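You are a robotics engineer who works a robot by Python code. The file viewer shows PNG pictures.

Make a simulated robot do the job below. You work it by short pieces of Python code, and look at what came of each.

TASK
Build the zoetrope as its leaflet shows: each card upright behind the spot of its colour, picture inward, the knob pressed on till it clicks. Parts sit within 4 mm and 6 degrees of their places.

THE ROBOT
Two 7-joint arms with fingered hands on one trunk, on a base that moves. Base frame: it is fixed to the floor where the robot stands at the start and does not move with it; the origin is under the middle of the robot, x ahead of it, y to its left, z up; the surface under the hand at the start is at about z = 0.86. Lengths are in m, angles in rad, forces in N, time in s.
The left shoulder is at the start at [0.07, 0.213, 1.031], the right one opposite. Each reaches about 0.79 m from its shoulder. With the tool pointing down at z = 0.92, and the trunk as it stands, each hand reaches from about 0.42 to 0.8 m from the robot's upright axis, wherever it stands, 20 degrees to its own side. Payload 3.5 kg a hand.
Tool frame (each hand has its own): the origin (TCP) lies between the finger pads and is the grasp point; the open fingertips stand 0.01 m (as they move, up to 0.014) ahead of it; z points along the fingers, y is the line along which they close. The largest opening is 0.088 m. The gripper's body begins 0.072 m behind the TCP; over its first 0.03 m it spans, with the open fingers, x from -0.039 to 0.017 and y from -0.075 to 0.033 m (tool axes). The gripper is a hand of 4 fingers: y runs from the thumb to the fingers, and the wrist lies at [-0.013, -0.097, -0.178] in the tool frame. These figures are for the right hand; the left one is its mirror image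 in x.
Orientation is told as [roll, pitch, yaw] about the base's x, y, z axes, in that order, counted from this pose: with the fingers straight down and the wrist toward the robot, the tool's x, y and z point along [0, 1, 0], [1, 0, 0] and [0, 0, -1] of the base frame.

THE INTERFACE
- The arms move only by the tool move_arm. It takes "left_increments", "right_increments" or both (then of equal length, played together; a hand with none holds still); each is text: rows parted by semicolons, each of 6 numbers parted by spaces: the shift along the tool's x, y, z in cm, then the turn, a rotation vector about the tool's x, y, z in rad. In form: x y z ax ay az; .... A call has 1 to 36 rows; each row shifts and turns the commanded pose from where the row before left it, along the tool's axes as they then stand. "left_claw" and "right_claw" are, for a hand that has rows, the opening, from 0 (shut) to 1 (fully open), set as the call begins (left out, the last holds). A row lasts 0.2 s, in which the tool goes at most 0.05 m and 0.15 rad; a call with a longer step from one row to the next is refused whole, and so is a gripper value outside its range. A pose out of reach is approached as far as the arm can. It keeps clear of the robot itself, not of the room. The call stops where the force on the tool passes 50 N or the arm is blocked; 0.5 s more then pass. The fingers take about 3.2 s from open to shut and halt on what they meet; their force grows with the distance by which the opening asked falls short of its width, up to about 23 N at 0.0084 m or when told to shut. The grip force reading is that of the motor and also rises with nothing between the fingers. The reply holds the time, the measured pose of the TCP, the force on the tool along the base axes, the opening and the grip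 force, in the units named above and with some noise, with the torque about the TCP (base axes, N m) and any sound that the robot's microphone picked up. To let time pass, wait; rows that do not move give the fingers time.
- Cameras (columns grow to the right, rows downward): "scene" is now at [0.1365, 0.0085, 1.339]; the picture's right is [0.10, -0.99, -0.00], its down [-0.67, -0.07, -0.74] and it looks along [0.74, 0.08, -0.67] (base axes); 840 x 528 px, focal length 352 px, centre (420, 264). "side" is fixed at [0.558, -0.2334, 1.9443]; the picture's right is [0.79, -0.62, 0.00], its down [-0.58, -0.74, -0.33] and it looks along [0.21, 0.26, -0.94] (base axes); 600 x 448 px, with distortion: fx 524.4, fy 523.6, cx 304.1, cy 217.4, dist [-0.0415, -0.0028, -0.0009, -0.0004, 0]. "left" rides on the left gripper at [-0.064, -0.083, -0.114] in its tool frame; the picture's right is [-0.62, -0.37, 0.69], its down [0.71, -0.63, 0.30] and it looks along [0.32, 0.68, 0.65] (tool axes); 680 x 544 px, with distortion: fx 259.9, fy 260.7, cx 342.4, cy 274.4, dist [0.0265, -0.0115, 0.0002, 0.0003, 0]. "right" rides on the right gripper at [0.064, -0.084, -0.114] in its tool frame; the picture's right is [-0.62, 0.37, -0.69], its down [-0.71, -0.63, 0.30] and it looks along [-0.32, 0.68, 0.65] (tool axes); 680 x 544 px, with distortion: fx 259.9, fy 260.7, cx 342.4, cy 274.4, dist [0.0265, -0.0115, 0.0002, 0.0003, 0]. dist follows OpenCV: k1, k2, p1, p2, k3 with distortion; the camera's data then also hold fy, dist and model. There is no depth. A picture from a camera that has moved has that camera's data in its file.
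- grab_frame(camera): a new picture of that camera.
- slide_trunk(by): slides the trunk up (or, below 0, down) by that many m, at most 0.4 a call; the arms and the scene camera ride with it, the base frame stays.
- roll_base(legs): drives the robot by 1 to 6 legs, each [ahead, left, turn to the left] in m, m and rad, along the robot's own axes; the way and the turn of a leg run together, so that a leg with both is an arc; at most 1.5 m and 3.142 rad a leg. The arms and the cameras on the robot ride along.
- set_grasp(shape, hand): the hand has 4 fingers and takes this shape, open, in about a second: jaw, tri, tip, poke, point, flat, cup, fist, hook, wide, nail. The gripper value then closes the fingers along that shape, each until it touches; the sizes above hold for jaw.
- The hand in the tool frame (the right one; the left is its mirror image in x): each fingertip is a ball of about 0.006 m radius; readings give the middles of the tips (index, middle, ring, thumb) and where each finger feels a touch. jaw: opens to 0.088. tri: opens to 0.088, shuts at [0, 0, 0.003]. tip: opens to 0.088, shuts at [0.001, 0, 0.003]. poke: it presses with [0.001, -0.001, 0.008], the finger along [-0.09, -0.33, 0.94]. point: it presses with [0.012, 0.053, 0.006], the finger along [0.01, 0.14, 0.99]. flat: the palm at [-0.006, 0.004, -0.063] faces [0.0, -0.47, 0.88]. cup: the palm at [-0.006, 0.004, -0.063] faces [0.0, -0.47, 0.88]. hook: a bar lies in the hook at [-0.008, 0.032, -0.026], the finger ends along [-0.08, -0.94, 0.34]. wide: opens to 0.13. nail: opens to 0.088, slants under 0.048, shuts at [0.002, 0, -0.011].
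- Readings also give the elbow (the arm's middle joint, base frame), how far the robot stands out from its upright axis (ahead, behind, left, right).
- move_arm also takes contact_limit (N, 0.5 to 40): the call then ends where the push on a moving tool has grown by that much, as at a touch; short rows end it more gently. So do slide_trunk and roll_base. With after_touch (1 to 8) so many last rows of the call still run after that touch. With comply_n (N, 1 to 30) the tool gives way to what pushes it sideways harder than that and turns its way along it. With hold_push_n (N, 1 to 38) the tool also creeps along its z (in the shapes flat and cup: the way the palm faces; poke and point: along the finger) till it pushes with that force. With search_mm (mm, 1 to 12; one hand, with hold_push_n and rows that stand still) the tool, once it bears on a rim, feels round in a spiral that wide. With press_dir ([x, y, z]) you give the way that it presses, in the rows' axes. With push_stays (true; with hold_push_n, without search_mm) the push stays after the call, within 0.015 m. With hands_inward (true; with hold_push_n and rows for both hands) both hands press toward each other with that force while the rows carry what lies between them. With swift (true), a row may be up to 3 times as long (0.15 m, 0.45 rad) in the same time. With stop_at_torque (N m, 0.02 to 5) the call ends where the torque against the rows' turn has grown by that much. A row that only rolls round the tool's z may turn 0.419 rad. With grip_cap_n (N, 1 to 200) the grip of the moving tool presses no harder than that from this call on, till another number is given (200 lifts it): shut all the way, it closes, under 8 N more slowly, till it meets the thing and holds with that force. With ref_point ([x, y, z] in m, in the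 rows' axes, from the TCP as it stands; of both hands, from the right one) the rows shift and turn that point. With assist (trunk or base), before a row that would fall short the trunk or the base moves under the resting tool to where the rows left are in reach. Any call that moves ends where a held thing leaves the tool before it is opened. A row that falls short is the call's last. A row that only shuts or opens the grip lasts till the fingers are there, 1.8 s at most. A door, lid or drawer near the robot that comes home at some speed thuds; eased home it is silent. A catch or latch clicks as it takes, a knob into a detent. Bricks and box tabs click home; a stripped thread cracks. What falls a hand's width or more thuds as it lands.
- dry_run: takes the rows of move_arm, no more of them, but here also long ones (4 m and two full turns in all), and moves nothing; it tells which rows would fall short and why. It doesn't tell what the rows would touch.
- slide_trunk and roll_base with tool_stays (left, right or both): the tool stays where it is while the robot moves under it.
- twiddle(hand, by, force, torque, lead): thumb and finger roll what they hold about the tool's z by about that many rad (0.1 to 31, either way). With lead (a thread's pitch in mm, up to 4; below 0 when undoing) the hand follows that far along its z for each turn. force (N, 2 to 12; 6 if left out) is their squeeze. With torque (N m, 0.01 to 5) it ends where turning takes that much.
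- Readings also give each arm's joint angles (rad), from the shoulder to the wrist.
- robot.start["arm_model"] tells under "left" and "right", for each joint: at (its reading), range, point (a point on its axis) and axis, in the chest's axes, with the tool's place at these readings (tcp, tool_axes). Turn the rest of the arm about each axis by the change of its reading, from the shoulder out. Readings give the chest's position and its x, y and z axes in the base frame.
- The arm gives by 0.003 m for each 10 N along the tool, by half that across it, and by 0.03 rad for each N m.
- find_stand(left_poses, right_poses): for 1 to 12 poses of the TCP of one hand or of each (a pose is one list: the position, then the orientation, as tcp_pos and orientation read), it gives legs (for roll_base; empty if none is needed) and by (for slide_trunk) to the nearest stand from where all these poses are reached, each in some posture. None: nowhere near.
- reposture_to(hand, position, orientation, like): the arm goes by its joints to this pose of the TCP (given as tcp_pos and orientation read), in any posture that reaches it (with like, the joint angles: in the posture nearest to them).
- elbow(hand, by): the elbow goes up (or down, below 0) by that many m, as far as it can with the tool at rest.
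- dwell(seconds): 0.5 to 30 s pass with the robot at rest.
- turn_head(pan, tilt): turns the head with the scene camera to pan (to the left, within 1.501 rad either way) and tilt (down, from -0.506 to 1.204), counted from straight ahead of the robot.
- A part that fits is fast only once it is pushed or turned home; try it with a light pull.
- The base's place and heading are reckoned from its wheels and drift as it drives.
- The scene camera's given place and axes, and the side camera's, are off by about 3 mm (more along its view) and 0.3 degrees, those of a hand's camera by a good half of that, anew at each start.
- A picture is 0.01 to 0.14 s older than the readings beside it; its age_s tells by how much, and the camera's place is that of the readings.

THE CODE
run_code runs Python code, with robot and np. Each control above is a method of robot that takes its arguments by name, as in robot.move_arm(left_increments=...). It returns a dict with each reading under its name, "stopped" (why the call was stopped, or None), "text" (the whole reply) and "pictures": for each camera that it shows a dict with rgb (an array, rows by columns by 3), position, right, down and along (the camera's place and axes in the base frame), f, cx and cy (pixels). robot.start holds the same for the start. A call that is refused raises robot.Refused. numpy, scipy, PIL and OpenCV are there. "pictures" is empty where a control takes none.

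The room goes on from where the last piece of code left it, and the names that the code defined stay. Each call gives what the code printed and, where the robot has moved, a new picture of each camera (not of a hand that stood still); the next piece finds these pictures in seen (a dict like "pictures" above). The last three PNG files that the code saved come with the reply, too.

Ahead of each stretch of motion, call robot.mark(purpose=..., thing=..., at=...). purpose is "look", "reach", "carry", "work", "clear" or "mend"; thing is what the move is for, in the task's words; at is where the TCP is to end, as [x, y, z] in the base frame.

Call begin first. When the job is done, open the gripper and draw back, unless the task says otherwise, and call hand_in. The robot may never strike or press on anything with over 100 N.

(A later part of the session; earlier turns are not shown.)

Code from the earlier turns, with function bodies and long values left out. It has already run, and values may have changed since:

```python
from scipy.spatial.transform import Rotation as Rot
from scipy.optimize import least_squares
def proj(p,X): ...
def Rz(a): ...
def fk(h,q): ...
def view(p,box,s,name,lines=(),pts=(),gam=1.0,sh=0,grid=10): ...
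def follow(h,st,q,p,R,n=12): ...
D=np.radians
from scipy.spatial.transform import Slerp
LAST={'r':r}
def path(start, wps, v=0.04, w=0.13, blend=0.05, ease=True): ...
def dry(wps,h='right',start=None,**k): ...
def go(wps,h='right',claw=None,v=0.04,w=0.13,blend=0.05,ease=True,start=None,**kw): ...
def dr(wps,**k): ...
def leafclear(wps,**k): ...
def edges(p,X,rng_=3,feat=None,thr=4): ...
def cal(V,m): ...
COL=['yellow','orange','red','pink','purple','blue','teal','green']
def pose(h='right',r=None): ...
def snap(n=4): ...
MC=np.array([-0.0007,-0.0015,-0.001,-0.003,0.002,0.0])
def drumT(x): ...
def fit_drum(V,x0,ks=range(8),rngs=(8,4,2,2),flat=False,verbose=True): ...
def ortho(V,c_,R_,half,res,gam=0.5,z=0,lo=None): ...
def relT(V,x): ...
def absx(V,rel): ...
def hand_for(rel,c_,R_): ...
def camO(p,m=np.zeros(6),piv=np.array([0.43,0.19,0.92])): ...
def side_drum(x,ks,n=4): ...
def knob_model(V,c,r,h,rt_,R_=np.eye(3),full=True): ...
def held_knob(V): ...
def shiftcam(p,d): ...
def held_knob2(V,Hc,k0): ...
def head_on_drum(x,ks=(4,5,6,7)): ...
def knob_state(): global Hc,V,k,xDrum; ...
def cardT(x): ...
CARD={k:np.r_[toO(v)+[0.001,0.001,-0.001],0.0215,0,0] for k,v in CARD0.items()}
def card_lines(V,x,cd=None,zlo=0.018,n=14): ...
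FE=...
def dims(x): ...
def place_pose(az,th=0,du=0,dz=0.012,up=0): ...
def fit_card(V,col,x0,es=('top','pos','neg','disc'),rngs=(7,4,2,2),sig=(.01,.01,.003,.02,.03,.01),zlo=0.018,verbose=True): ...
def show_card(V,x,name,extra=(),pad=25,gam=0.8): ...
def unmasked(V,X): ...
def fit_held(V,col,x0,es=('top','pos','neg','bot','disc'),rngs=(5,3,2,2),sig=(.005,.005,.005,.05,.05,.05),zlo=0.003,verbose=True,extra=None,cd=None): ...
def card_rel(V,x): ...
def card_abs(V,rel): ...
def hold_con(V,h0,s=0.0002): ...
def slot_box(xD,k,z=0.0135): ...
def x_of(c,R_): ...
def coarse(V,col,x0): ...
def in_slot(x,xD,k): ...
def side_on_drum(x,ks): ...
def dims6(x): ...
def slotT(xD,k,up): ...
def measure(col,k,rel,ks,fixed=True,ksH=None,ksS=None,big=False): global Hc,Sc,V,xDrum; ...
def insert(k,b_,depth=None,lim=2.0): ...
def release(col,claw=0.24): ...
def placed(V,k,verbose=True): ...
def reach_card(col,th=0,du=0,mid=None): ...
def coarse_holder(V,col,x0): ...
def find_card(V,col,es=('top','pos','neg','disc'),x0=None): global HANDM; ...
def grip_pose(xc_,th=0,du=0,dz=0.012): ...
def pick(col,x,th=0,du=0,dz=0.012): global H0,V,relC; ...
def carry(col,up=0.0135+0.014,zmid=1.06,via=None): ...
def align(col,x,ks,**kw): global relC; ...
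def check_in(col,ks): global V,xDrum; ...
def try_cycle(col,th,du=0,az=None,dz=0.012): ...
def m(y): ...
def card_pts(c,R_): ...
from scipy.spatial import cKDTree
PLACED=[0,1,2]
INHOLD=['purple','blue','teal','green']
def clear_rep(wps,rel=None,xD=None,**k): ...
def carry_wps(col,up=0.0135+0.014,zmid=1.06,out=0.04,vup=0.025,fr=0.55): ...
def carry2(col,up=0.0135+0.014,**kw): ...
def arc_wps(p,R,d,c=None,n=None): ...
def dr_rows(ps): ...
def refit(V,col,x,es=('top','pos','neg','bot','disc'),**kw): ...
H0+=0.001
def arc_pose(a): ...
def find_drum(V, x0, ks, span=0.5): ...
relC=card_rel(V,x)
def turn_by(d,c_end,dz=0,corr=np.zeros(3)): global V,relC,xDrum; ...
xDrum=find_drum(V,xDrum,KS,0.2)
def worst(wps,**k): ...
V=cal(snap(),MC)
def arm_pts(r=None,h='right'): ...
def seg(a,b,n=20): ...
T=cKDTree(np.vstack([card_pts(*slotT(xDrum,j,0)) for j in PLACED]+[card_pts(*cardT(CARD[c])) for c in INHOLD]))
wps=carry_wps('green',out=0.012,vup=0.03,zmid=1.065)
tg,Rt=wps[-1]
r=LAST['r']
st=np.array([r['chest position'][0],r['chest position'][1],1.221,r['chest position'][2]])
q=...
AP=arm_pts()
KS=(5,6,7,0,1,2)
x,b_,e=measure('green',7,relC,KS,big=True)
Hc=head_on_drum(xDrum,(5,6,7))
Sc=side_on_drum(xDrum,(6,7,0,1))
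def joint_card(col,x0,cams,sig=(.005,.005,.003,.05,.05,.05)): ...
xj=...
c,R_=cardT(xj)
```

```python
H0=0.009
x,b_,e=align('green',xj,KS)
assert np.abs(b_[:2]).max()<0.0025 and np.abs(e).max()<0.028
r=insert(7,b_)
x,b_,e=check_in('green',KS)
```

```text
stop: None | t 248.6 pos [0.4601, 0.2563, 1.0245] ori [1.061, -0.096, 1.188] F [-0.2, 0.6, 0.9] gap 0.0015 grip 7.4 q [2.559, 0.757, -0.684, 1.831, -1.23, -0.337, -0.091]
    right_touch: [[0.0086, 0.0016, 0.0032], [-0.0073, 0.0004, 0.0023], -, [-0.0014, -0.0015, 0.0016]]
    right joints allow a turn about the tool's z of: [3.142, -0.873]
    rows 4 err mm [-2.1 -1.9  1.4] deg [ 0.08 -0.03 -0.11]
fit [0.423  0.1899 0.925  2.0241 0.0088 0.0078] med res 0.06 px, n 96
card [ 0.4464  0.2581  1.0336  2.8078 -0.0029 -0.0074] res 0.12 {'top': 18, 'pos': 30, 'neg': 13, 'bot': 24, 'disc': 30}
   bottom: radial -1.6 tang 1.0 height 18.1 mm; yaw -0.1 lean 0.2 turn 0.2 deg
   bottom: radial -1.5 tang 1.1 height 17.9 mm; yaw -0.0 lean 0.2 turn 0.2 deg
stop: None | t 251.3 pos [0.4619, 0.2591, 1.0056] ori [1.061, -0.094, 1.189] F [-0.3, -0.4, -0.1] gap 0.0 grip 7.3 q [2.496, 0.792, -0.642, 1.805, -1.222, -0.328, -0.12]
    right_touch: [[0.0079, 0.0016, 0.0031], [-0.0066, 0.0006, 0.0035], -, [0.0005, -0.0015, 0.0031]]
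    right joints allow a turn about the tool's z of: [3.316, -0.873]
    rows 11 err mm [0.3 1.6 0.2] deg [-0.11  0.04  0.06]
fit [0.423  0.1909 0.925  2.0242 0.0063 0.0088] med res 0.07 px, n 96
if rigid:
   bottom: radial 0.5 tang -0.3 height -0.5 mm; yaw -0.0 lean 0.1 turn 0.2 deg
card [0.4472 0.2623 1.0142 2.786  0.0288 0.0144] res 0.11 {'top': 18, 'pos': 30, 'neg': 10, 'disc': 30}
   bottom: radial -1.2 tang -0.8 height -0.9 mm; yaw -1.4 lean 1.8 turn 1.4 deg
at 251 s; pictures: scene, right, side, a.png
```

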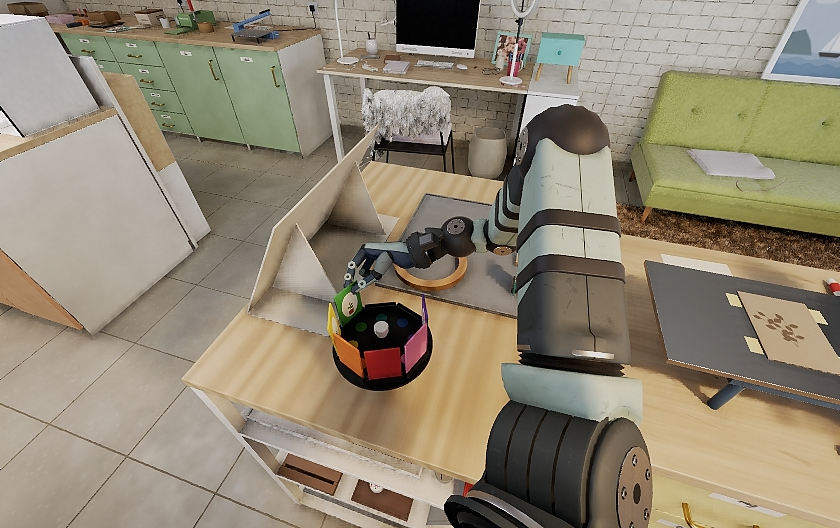

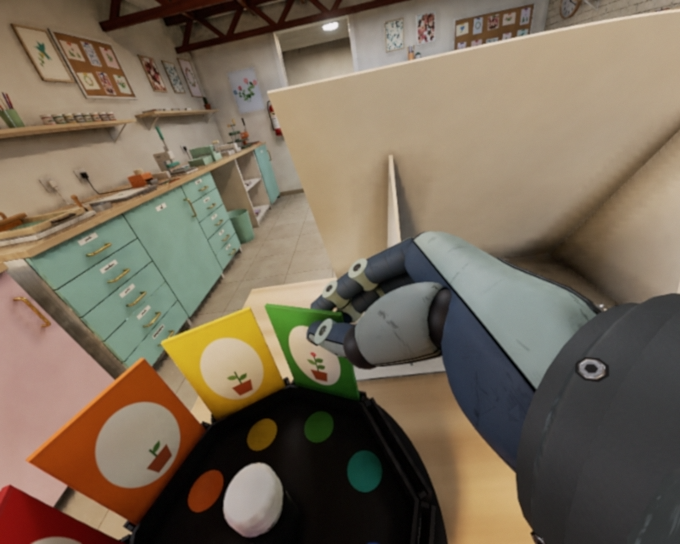

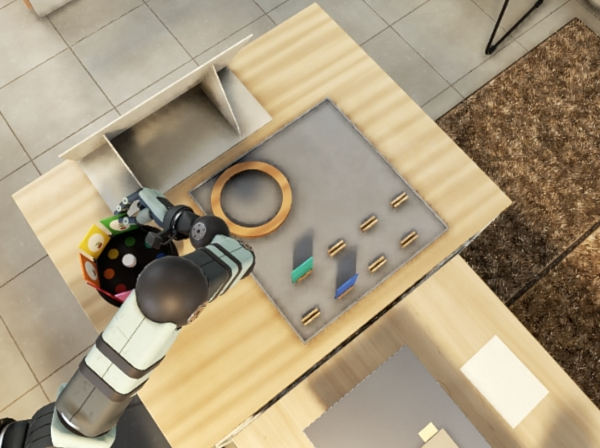

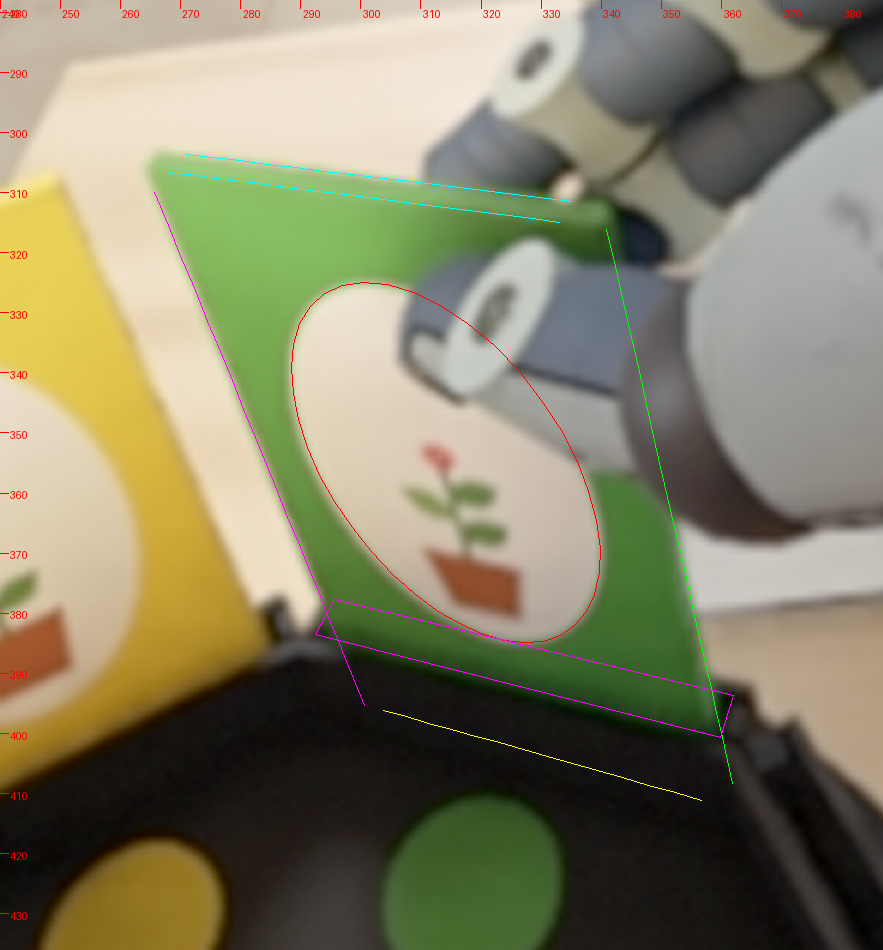

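```python
release('green');PLACED.append(7)
V=cal(snap(),MC);xDrum=find_drum(V,xDrum,(6,7,0,1),0.1);xr=placed(V,7);show_card(V,xr,'b.png',extra=[slot_box(xDrum,7)],gam=0.6)
T=cKDTree(np.vstack([card_pts(*slotT(xDrum,j,0)) for j in PLACED]+[card_pts(*cardT(CARD[c])) for c in INHOLD]))
print(try_cycle('blue',0))
g,Rg=grip_pose(CARD['blue'],0,0);p,R=pose()
wps=[(p+[0.045,-0.03,0.015],Slerp([0,1],Rot.from_matrix([R,Rg]))(0.1).as_matrix()),(np.r_[(p[:2]+g[:2])/2+[0.02,0.01],1.05],Slerp([0,1],Rot.from_matrix([R,Rg]))(0.55).as_matrix()),(g+[-0.012,0.004,0.06],Rg),(g+[0,0,0.032],Rg)]
worst(wps);print(dr(wps+[(g,Rg)]),leafclear(wps))
```

```text
stop: None | t 254.2 pos [0.461, 0.2575, 1.0396] ori [1.061, -0.094, 1.189] F [-0.2, 0.2, -0.5] gap 0.0217 grip 0.1 q [2.606, 0.733, -0.702, 1.831, -1.23, -0.351, -0.047]
    right joints allow a turn about the tool's z of: [3.142, -0.873]
fit [0.4227 0.1893 0.9232 2.0261 0.0089 0.0108] med res 0.06 px, n 96
green   bottom: radial -1.0 tang -1.4 height -3.0 mm; yaw -0.8 lean 0.9 turn 1.3 deg
pick ok; right hand would fall short: row 22 (row 22: the arm would meet the robot's body; short by 0.004 m and 0.017 rad; another posture of the arm reaches the last pose; with a
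   [-0.039  0.     0.012] 4.9 [0.4654 0.2546 1.0411]
   [0.02  0.    0.012] 12.1 [ 0.7366 -0.0954  0.979 ]
   [-0.039 -0.057  0.012] 21.8 [0.5322 0.1957 1.0535]
   [-0.039  0.062  0.012] 41.2 [0.6463 0.0436 1.0388]
every row is in reach 0.06012890602972104
at 254 s; pictures: scene, right, side, b.png
```

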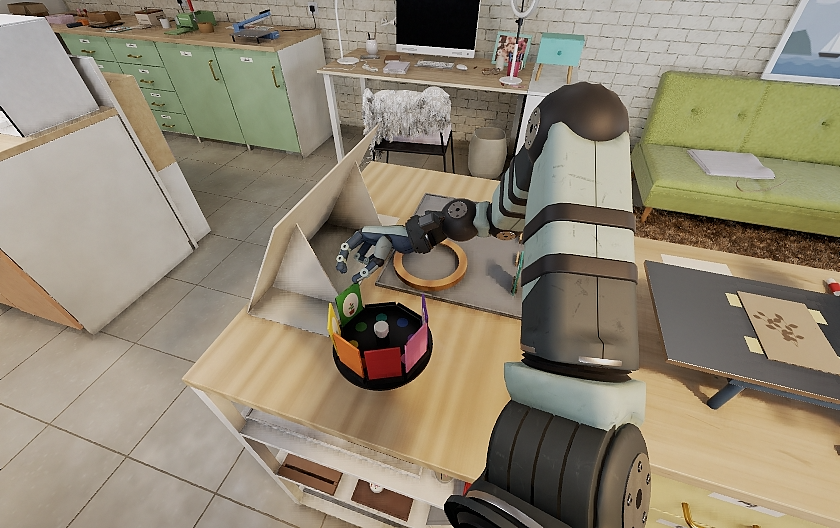

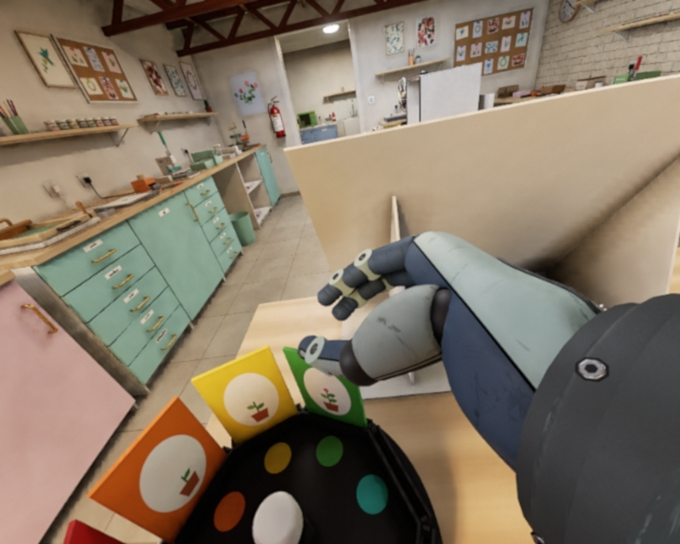

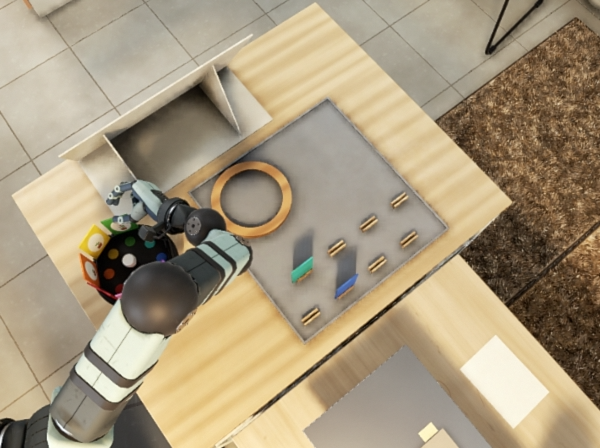

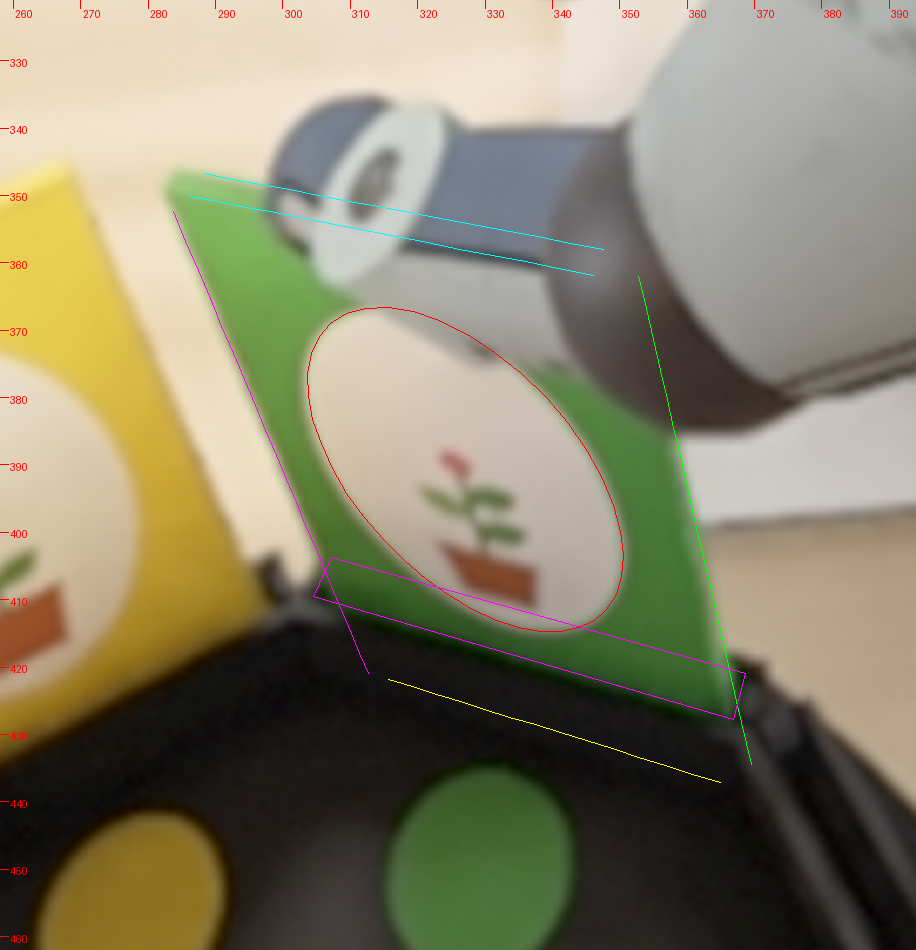

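```python
xDrum[:3]=[0.4232,0.192,0.9248];xDrum[4:]=0
for th in (-15,-10,-5,5,10): print('blue',th,try_cycle('blue',th))
for th in (-10,-5,0,5,10): print('teal',th,try_cycle('teal',th))
```

```text
blue -15 pick ok; right hand would fall short: row 23, 24, 25 (row 23: the arm would meet the robot's body; short by 0.036 m and 0.122 rad; another posture of the arm reaches the last pose
blue -10 pick ok; right hand would fall short: row 23 (row 23: the arm would meet the robot's body; short by 0.044 m and 0.157 rad; another posture of the arm reaches the last pose; with a
blue -5 pick ok; right hand would fall short: row 23 (row 23: the arm would meet the robot's body; short by 0.054 m and 0.192 rad; another posture of the arm reaches the last pose; with a
blue 5 pick ok; right hand would fall short: row 22 (row 22: the arm would meet the robot's body; short by 0.009 m and 0.035 rad; another posture of the arm reaches the last pose; with a
blue 10 pick ok; right hand would fall short: row 21 (row 21: the arm would meet the robot's body; short by 0.01 m and 0.035 rad; another posture of the arm reaches the last pose; with as
teal -10 pick ok; right hand would fall short: row 24 (row 24: the arm would meet the robot's body; short by 0.021 m and 0.14 rad; another posture of the arm reaches the last pose; with as
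teal -5 pick ok; right hand would fall short: row 24 (row 24: the arm would meet the robot's body; short by 0.014 m and 0.087 rad; another posture of the arm reaches the last pose; with a
teal 0 pick ok; right hand would fall short: row 23 (row 23: the arm would meet the robot's body; short by 0.008 m and 0.052 rad; another posture of the arm reaches the last pose; with a
teal 5 pick ok; every row is in reach
teal 10 pick ok; every row is in reach
at 254 s; pictures: scene, side
```

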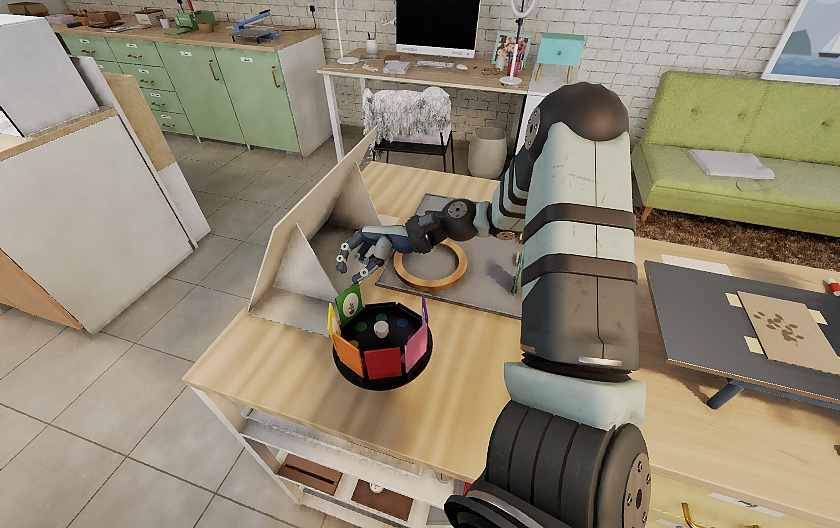

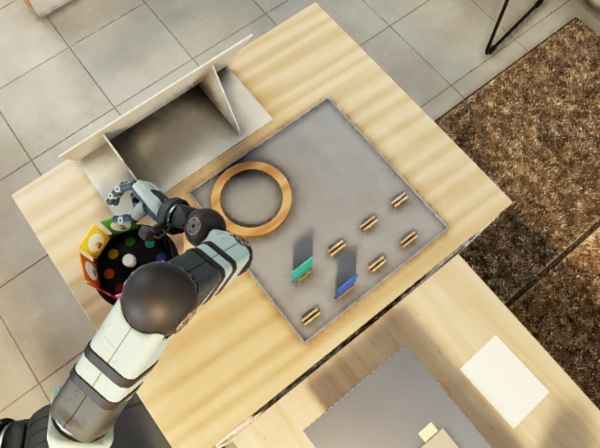

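```python
def cyc2(col,th,fr,my=0,vup=0.022,out=0.04):
    k=COL.index(col);g,Rg=grip_pose(CARD[col],th,0);q,Rq=grip_pose(x_of(*slotT(xDrum,k,0)),th,0);p,R=pose();a_=xDrum[3]+k*np.pi/4;S_=Slerp([0,1],Rot.from_matrix([R,Rg]))
    d1=(a_+np.pi)%(2*np.pi)-np.pi/2;via=q+out*np.array([np.cos(a_),np.sin(a_),0])+[0,0,0.028+vup]
    w1=[(np.r_[(p[:2]+g[:2])/2+[0.02,0.01],1.05],S_(0.55).as_matrix()),(g+[0,0,0.05],Rg),(g,Rg)]
    w2=[(g+[-0.015,0,0.11],Rg),(np.r_[(g[:2]+via[:2])/2+[0,my],1.06],Rz(d1*fr)@Rg),(via,Rq),(q+[0,0,0.028],Rq),(q,Rq)]
    return dr(w1+w2,blend=0.001,v=0.05,w=0.17,ease=False)[:130]
for th in (0,5):
    for fr,my in ((0.55,0),(0.8,0),(1.0,0),(0.8,0.04),(0.55,0.05)): print(th,fr,my,cyc2('blue',th,fr,my))
```

```text
0 0.55 0 right hand would fall short: row 26 (row 26: the arm would meet the robot's body; short by 0.025 m and 0.087 rad; another posture 
0 0.8 0 right hand would fall short: row 28 (row 28: the arm would meet the robot's body; short by 0.033 m and 0.052 rad; another posture 
0 1.0 0 right hand would fall short: row 30 (row 30: the arm would meet the robot's body; short by 0.029 m and 0.0 rad; another posture of
0 0.8 0.04 right hand would fall short: row 27 (row 27: the arm would meet the robot's body; short by 0.019 m and 0.035 rad; another posture 
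0 0.55 0.05 right hand would fall short: row 26 (row 26: the arm would meet the robot's body; short by 0.024 m and 0.105 rad; another posture 
5 0.55 0 right hand would fall short: row 26 (row 26: the arm would meet the robot's body; short by 0.034 m and 0.122 rad; another posture 
5 0.8 0 right hand would fall short: row 28 (row 28: the arm would meet the robot's body; short by 0.034 m and 0.052 rad; another posture 
5 1.0 0 right hand would fall short: row 29 (row 29: the arm would meet the robot's body; short by 0.023 m and 0.0 rad; another posture of
5 0.8 0.04 right hand would fall short: row 28 (row 28: the arm would meet the robot's body; short by 0.051 m and 0.087 rad; another posture 
5 0.55 0.05 right hand would fall short: row 26 (row 26: the arm would meet the robot's body; short by 0.018 m and 0.07 rad; another posture o
at 254 s; pictures: scene, side
```

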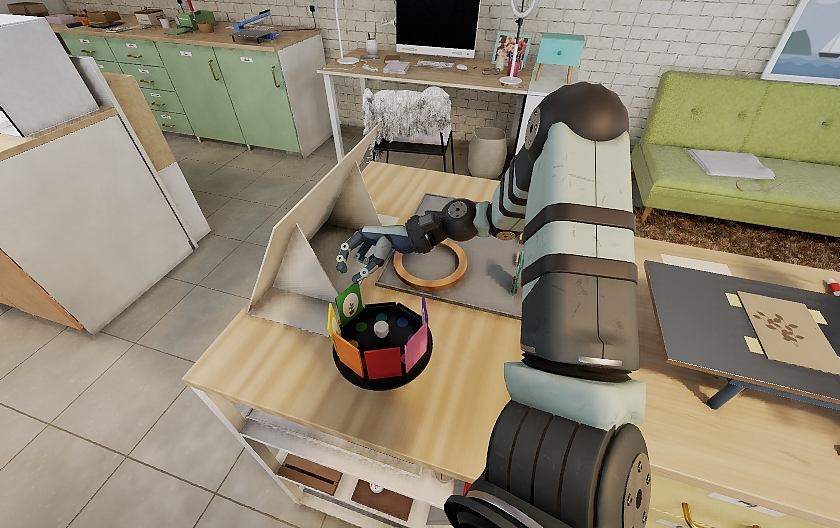

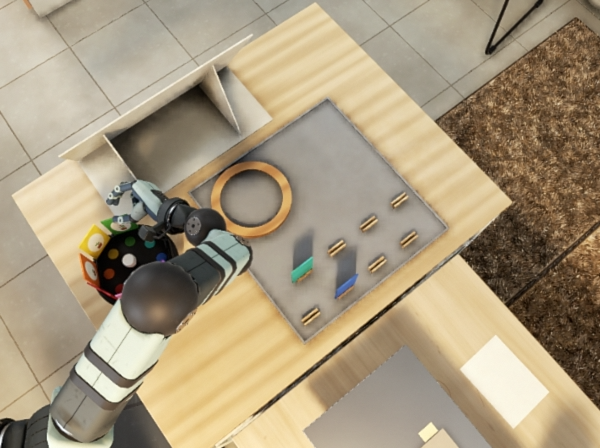

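```python
for th in (0,8):
    for vup,out in ((0.0,0.04),(0.0,0.08),(0.005,0.06),(0.01,0.1)): print(th,vup,out,cyc2('blue',th,0.6,0,vup,out))
```

```text
0 0.0 0.04 right hand would fall short: row 27 (row 27: the arm would meet the robot's body; short by 0.025 m and 0.07 rad; another posture o
0 0.0 0.08 right hand would fall short: row 28 (row 28: the arm would meet the robot's body; short by 0.046 m and 0.122 rad; another posture 
0 0.005 0.06 right hand would fall short: row 27 (row 27: the arm would meet the robot's body; short by 0.023 m and 0.07 rad; another posture o
0 0.01 0.1 right hand would fall short: row 27 (row 27: the arm would meet the robot's body; short by 0.011 m and 0.035 rad; another posture 
8 0.0 0.04 right hand would fall short: row 27 (row 27: the arm would meet the robot's body; short by 0.051 m and 0.14 rad; another posture o
8 0.0 0.08 right hand would fall short: row 28 (row 28: the arm would meet the robot's body; short by 0.012 m and 0.035 rad; another posture 
8 0.005 0.06 right hand would fall short: row 27 (row 27: the arm would meet the robot's body; short by 0.008 m and 0.017 rad; another posture 
8 0.01 0.1 right hand would fall short: row 28 (row 28: the arm would meet the robot's body; short by 0.032 m and 0.052 rad; another posture
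at 254 s; pictures: scene, side
```

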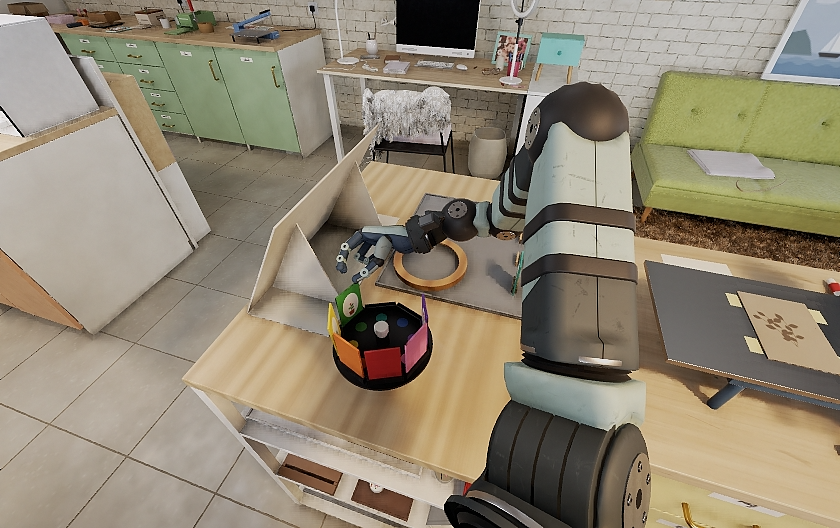

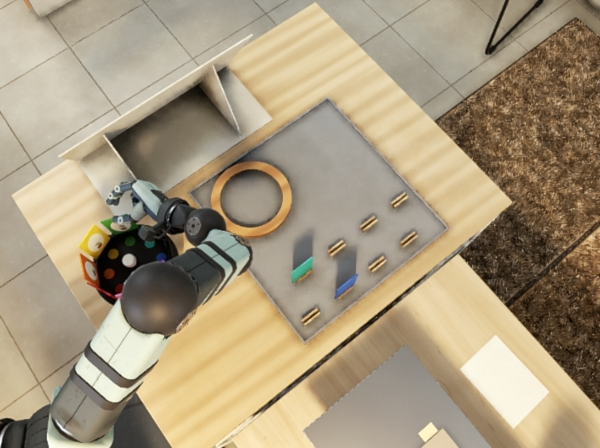

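```python
def cyc3(col,th,fr=0.6,my=0,vup=0.022,out=0.04,az=None,du=0,full=False):
    k=COL.index(col);xD=xDrum.copy()
    if az is not None: xD[3]=D(az)-k*np.pi/4
    g,Rg=grip_pose(CARD[col],th,du);q,Rq=grip_pose(x_of(*slotT(xD,k,0)),th,du);p,R=pose();a_=xD[3]+k*np.pi/4;S_=Slerp([0,1],Rot.from_matrix([R,Rg]))
    d1=(a_+np.pi)%(2*np.pi)-np.pi/2;via=q+out*np.array([np.cos(a_),np.sin(a_),0])+[0,0,0.028+vup]
    w1=[(np.r_[(p[:2]+g[:2])/2+[0.02,0.01],1.05],S_(0.55).as_matrix()),(g+[0,0,0.05],Rg),(g,Rg)]
    w2=[(g+[-0.015,0,0.11],Rg),(np.r_[(g[:2]+via[:2])/2+[0,my],1.06],Rz(d1*fr)@Rg),(via,Rq)]
    ps=path(pose(),w1+w2,0.05,0.17,0.001,False)+[((via+q+[0,0,0.028])/2,Rq),(q+[0,0,0.028],Rq),(q+[0,0,0.014],Rq),(q,Rq)]
    t_=dr_rows(ps);return len(ps),t_ if full else t_[:140]
print(cyc3('blue',0,full=True))
for th in (10,15,20,25): print(th,cyc3('blue',th))
for th in (5,10,15): print('teal',th,cyc3('teal',th))
```

```text
(32, "right hand would fall short: row 26 (row 26: the arm would meet the robot's body; short by 0.003 m and 0.017 rad; another posture of the arm reaches the last pose; with assist the robot looks for a place from which the rows are in reach)")
10 (32, "right hand would fall short: row 26 (row 26: the arm would meet the robot's body; short by 0.012 m and 0.035 rad; another posture of the arm")
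15 (32, "right hand would fall short: row 27 (row 27: the arm would meet the robot's body; short by 0.048 m and 0.14 rad; another posture of the arm ")
20 (32, "right hand would fall short: row 27 (row 27: the arm would meet the robot's body; short by 0.048 m and 0.14 rad; another posture of the arm ")
25 (32, "right hand would fall short: row 27 (row 27: the arm would meet the robot's body; short by 0.05 m and 0.14 rad; the last pose is in reach wi")
teal 5 (36, 'every row is in reach')
teal 10 (36, 'every row is in reach')
teal 15 (36, 'every row is in reach')
at 254 s; pictures: scene, side
```

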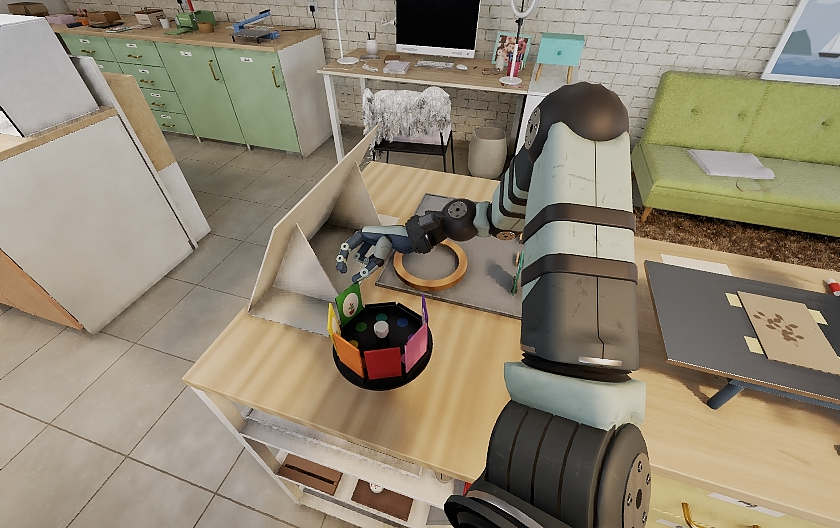

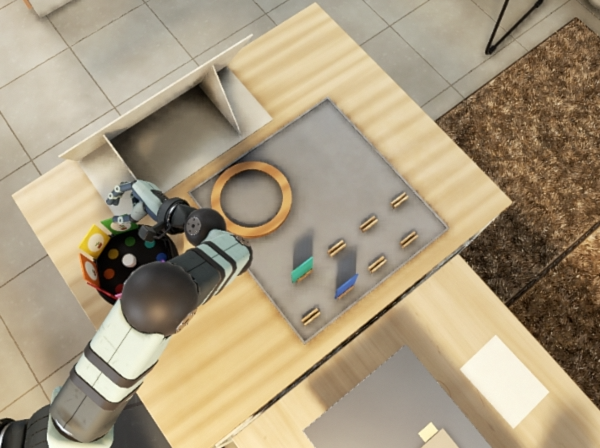

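```python
for az in (0,12,26): print('blue at',az,cyc3('blue',8,az=az))
TH=9
g,Rg=grip_pose(CARD['teal'],TH,0);p,R=pose();S_=Slerp([0,1],Rot.from_matrix([R,Rg]))
wps=[(p+[0.045,-0.03,0.015],S_(0.1).as_matrix()),(np.r_[(p[:2]+g[:2])/2+[0.03,0.01],1.05],S_(0.55).as_matrix()),(g+[-0.008,0.006,0.06],Rg),(g+[0,0,0.032],Rg)]
worst(wps);t_=dr(wps+[(g,Rg)]);print(t_,leafclear(wps));assert t_.startswith('every')
robot.mark(purpose='reach',thing='teal card',at=g.tolist());go(wps,claw=0.28,v=0.035)
V=cal(snap(),MC);xg=find_card(V,'teal');print((xg-CARD['teal'])*1e3);show_card(V,xg,'b.png')
assert np.abs(xg-CARD['teal'])[:3].max()<0.0035 and abs(xg[4])<0.02
xg[3]=0.0215;xg[4]=-0.004;xg[5]=0
x=pick('teal',xg,TH);INHOLD.remove('teal')
x=refit(V,'teal',x);relC=card_rel(V,x);show_card(V,x,'a.png')
wps=carry_wps('teal',out=0.04,vup=0.018,fr=0.6);print(clear_rep(wps,relC,blend=0.03),dr(wps+[(wps[-1][0]-[0,0,0.0275],wps[-1][1])]))
```

```text
blue at 0 (34, 'every row is in reach')
blue at 12 (35, 'every row is in reach')
blue at 26 (36, 'every row is in reach')
   [-0.039  0.     0.012] 5.0 [0.4654 0.2546 1.0411]
   [0.02  0.    0.012] 15.3 [ 0.6898 -0.0154  0.9792]
   [0.02  0.062 0.012] 22.5 [ 0.6898 -0.0154  0.9792]
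   [-0.039 -0.057  0.012] 25.5 [0.5394 0.1951 1.053 ]
every row is in reach 0.06014226531981302
stop: None | t 259.7 pos [0.6891, -0.0148, 0.9804] ori [0.154, -0.039, -1.555] F [-1.3, -0.1, 0.2] gap 0.025 grip 0.0 q [2.133, 0.194, -1.154, 1.625, -0.192, -0.853, 2.004]
    right joints allow a turn about the tool's z of: [2.443, -4.014]
    rows 25 err mm [-0.7  0.6  1.2] deg [0.03 0.18 0.02]
card [ 0.6874 -0.0105  0.956   0.044  -0.0022 -0.0011] res 0.18 {'top': 11, 'pos': 30, 'neg': 17, 'disc': 31}
[-2.2753  0.7966 -0.0267 22.5009 -2.1857 -1.1037]
stop: None | t 261.1 pos [0.6881, -0.0147, 0.946] ori [0.156, -0.048, -1.555] F [-0.5, 0.0, -0.5] gap 0.0207 grip 0.0 q [2.072, 0.218, -1.087, 1.627, -0.166, -0.798, 2.046]
    right joints allow a turn about the tool's z of: [2.443, -5.236]
    rows 6 err mm [ 0.5 -0.1 -1.2] deg [-0.26  0.07  0.03]
card [ 0.6878 -0.0111  0.956   0.029  -0.003  -0.001 ] res 0.09 {'top': 10, 'pos': 30, 'neg': 3, 'disc': 26}
pinch point on card [  0.1306   0.5199 -13.2233]
stop: None | t 263.0 pos [0.688, -0.0145, 0.9464] ori [0.156, -0.048, -1.555] F [0.2, -0.6, -0.1] gap 0.0011 grip 7.0 q [2.073, 0.218, -1.087, 1.627, -0.166, -0.798, 2.046]
    right_mean force: [-0.01, 0.38, -0.04]
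    right_touch: [[0.0084, 0.0013, 0.0027], [-0.0077, 0.0012, 0.0033], -, [-0.0013, -0.0019, 0.0025]]
    right joints allow a turn about the tool's z of: [2.443, -5.236]
stop: None | t 264.5 pos [0.6898, -0.0157, 0.9827] ori [0.156, -0.048, -1.555] F [1.2, 0.7, 0.2] gap 0.0011 grip 7.2 q [2.119, 0.18, -1.169, 1.632, -0.215, -0.852, 2.018]
    right_touch: [[0.0081, 0.0006, 0.0031], [-0.0077, 0.0009, 0.0023], -, [0.0001, -0.0023, 0.0021]]
    right joints allow a turn about the tool's z of: [2.443, -4.014]
    rows 5 err mm [ 1.7 -1.1  1.7] deg [ 0.  0. -0.]
card [ 0.689  -0.0123  0.9916  0.0336 -0.0284 -0.0181] res 0.11 {'top': 2, 'pos': 30, 'neg': 18, 'bot': 24, 'disc': 27}
[ 0.0007 -0.003  -0.0091]
refit [ 0.689  -0.0123  0.9916  0.0338 -0.0285 -0.0178] [0.   0.09 0.12 0.06 0.84]
{'hand-leaf': np.float64(92.5), 'hand-cards': np.float64(17.3), 'card-cards': np.float64(10.1), 'card-leaf': np.float64(95.6)} every row is in reach
at 265 s; pictures: scene, right, side, b.png, a.png
```

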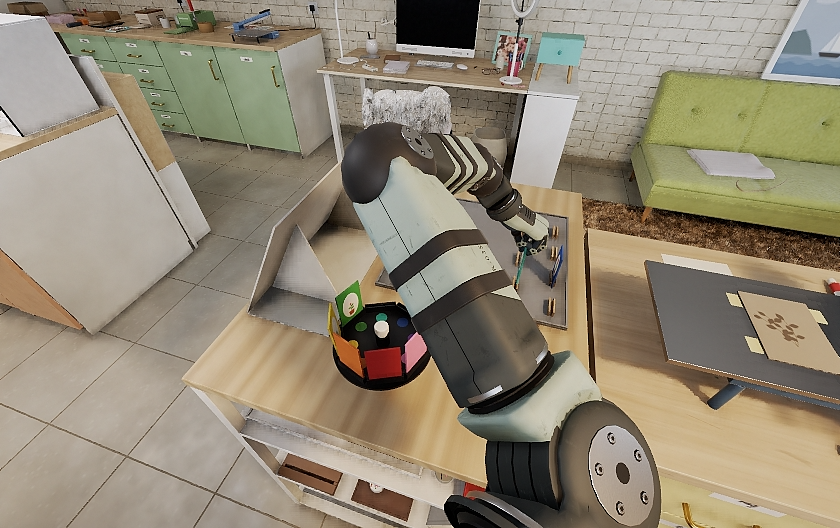

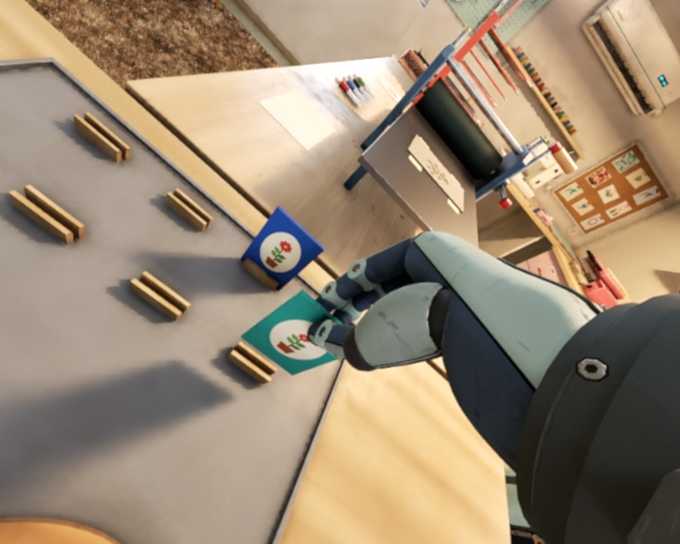

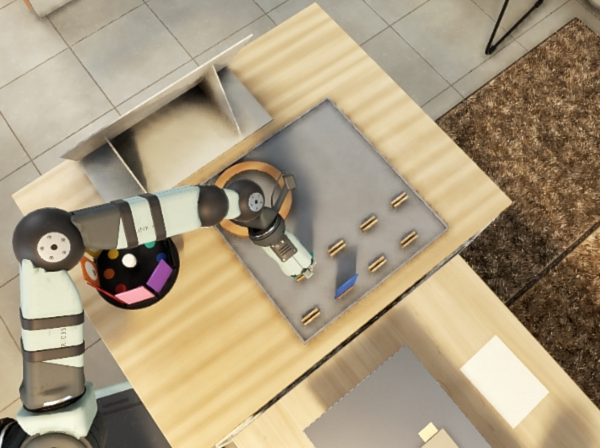

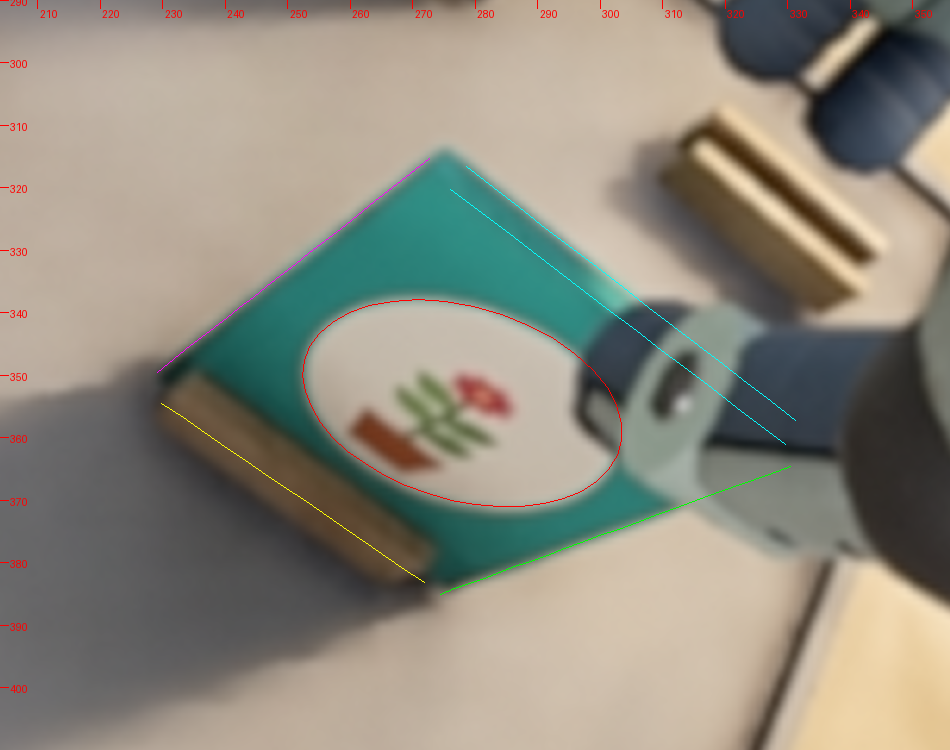

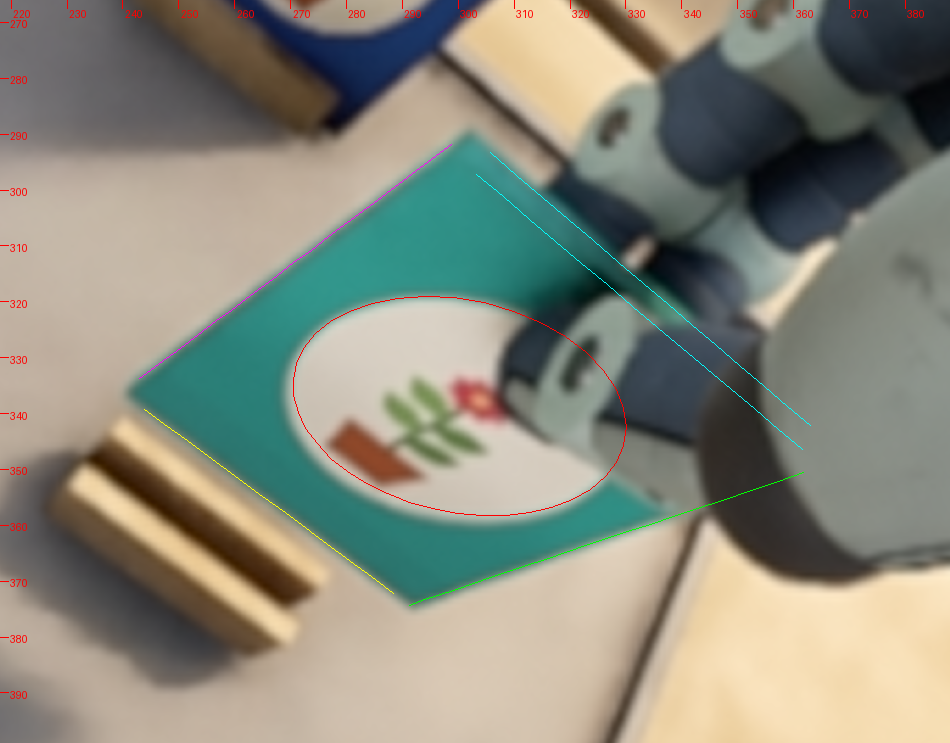

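```python
go(wps,v=0.035,blend=0.03)
KS=(4,5,6,7,0,1)
x,b_,e=measure('teal',6,relC,KS,big=True)
```

```text
stop: None | t 270.4 pos [0.4904, 0.2275, 1.0325] ori [0.137, -0.024, 0.436] F [-0.6, -0.4, -0.6] gap 0.0013 grip 7.2 q [2.787, -0.25, -0.613, 2.306, -0.262, 0.038, 0.525]
    right_touch: [[0.0081, 0.0012, 0.0031], [-0.006, 0.0004, 0.0022], -, [-0.0002, -0.0021, 0.0014]]
    right joints allow a turn about the tool's z of: [0.175, -3.665]
    rows 21 err mm [-1.9  1.1 -0.8] deg [ 0.06 -0.23 -0.09]
fit [0.4222 0.1912 0.9253 2.0233 0.0036 0.0038] med res 0.07 px, n 144
card [0.4875 0.2262 1.0416 1.97   0.0018 0.0342] res 0.13 {'top': 3, 'pos': 30, 'neg': 19, 'bot': 24, 'disc': 27}
   bottom: radial -0.3 tang -0.0 height 26.4 mm; yaw -3.1 lean -0.0 turn 2.2 deg
   bottom: radial -0.5 tang 0.1 height 26.9 mm; yaw -2.9 lean -0.0 turn 2.2 deg
at 270 s; pictures: scene, right, side, a.png
```

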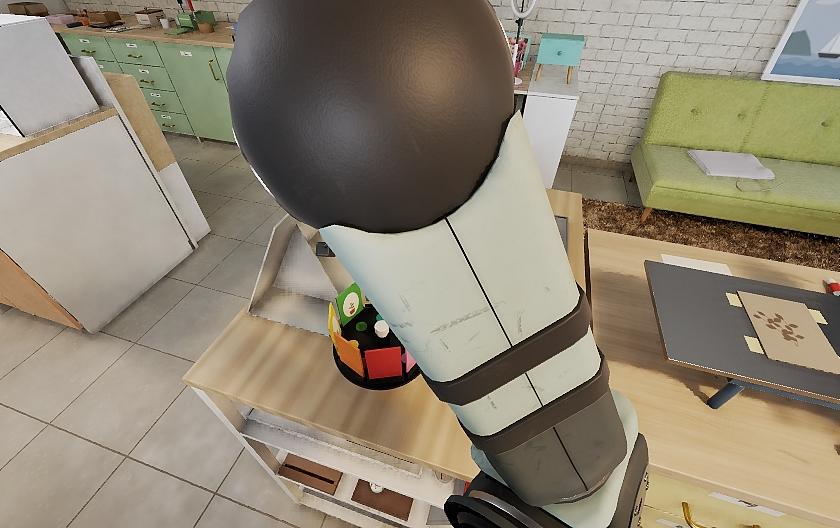

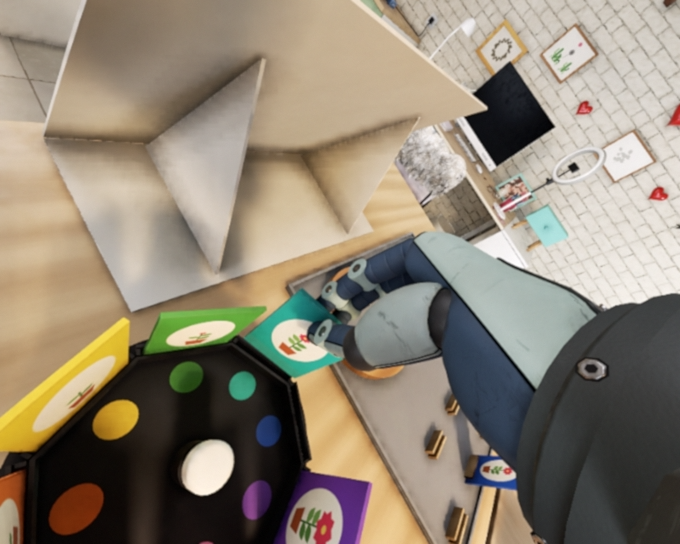

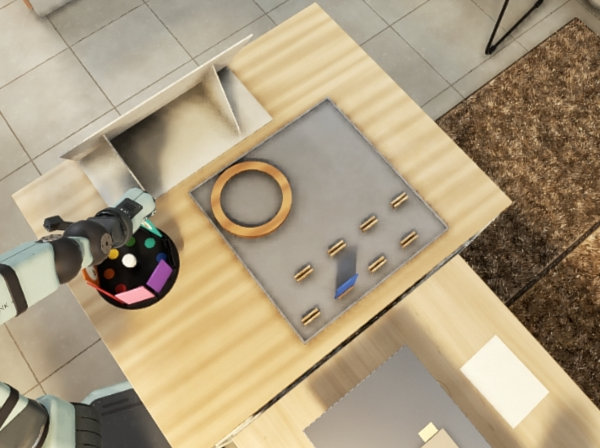

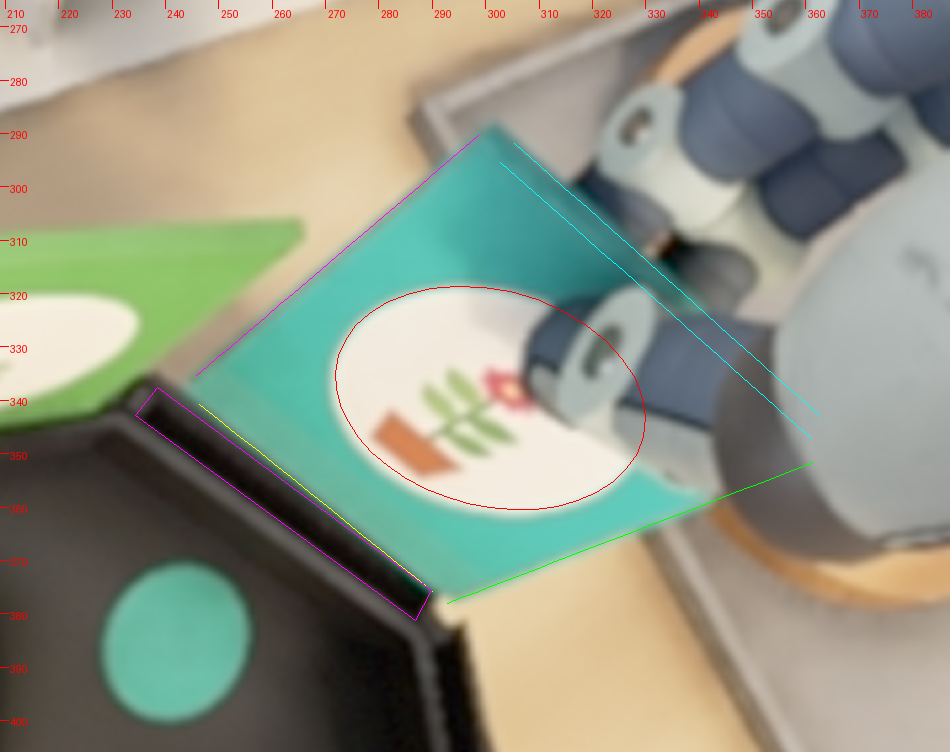

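```python
rel_=card_rel(V,x);tg,Rt=hand_for(rel_,*slotT(xDrum,6,0.0175));t_=dr([(tg,Rt),(tg-[0,0,0.019],Rt)],v=0.005);assert t_.startswith('every'),t_
x,b_,e=align('teal',x,KS)
assert np.abs(b_[:2]).max()<0.0025 and np.abs(e).max()<0.028
r=insert(6,b_)
x,b_,e=check_in('teal',KS)
for th in (0,8): print('blue',th,cyc3('blue',th))
```

```text
stop: None | t 271.5 pos [0.4938, 0.2254, 1.0238] ori [0.171, -0.028, 0.485] F [-0.4, 0.1, -1.3] gap 0.0002 grip 7.1 q [2.78, -0.18, -0.635, 2.321, -0.298, 0.105, 0.435]
    right_touch: [[0.0071, 0.0007, 0.0038], [-0.0074, 0.0013, 0.0028], -, [-0.0001, -0.0019, 0.0021]]
    right joints allow a turn about the tool's z of: [0.349, -4.189]
    rows 4 err mm [2.4 0.1 0. ] deg [ 0.02 -0.05 -0.19]
fit [ 0.4226  0.1911  0.9249  2.0223  0.0052 -0.0003] med res 0.08 px, n 144
card [ 0.4916  0.2237  1.0329  2.0339  0.0532 -0.0213] res 0.14 {'top': 3, 'pos': 30, 'neg': 20, 'bot': 24, 'disc': 27}
   bottom: radial -2.5 tang 1.1 height 18.0 mm; yaw 0.6 lean 3.2 turn -1.0 deg
   bottom: radial -2.5 tang 1.1 height 17.9 mm; yaw 0.6 lean 3.2 turn -1.0 deg
Traceback (most recent call last):
  File "code118", line 3, in <module>
    assert np.abs(b_[:2]).max()<0.0025 and np.abs(e).max()<0.028
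           ^^^^^^^^^^^^^^^^^^^^^^^^^^^^^^^^^^^^^^^^^^^^^^^^^^^^^
AssertionError
at 272 s; pictures: scene, right, side, a.png
```

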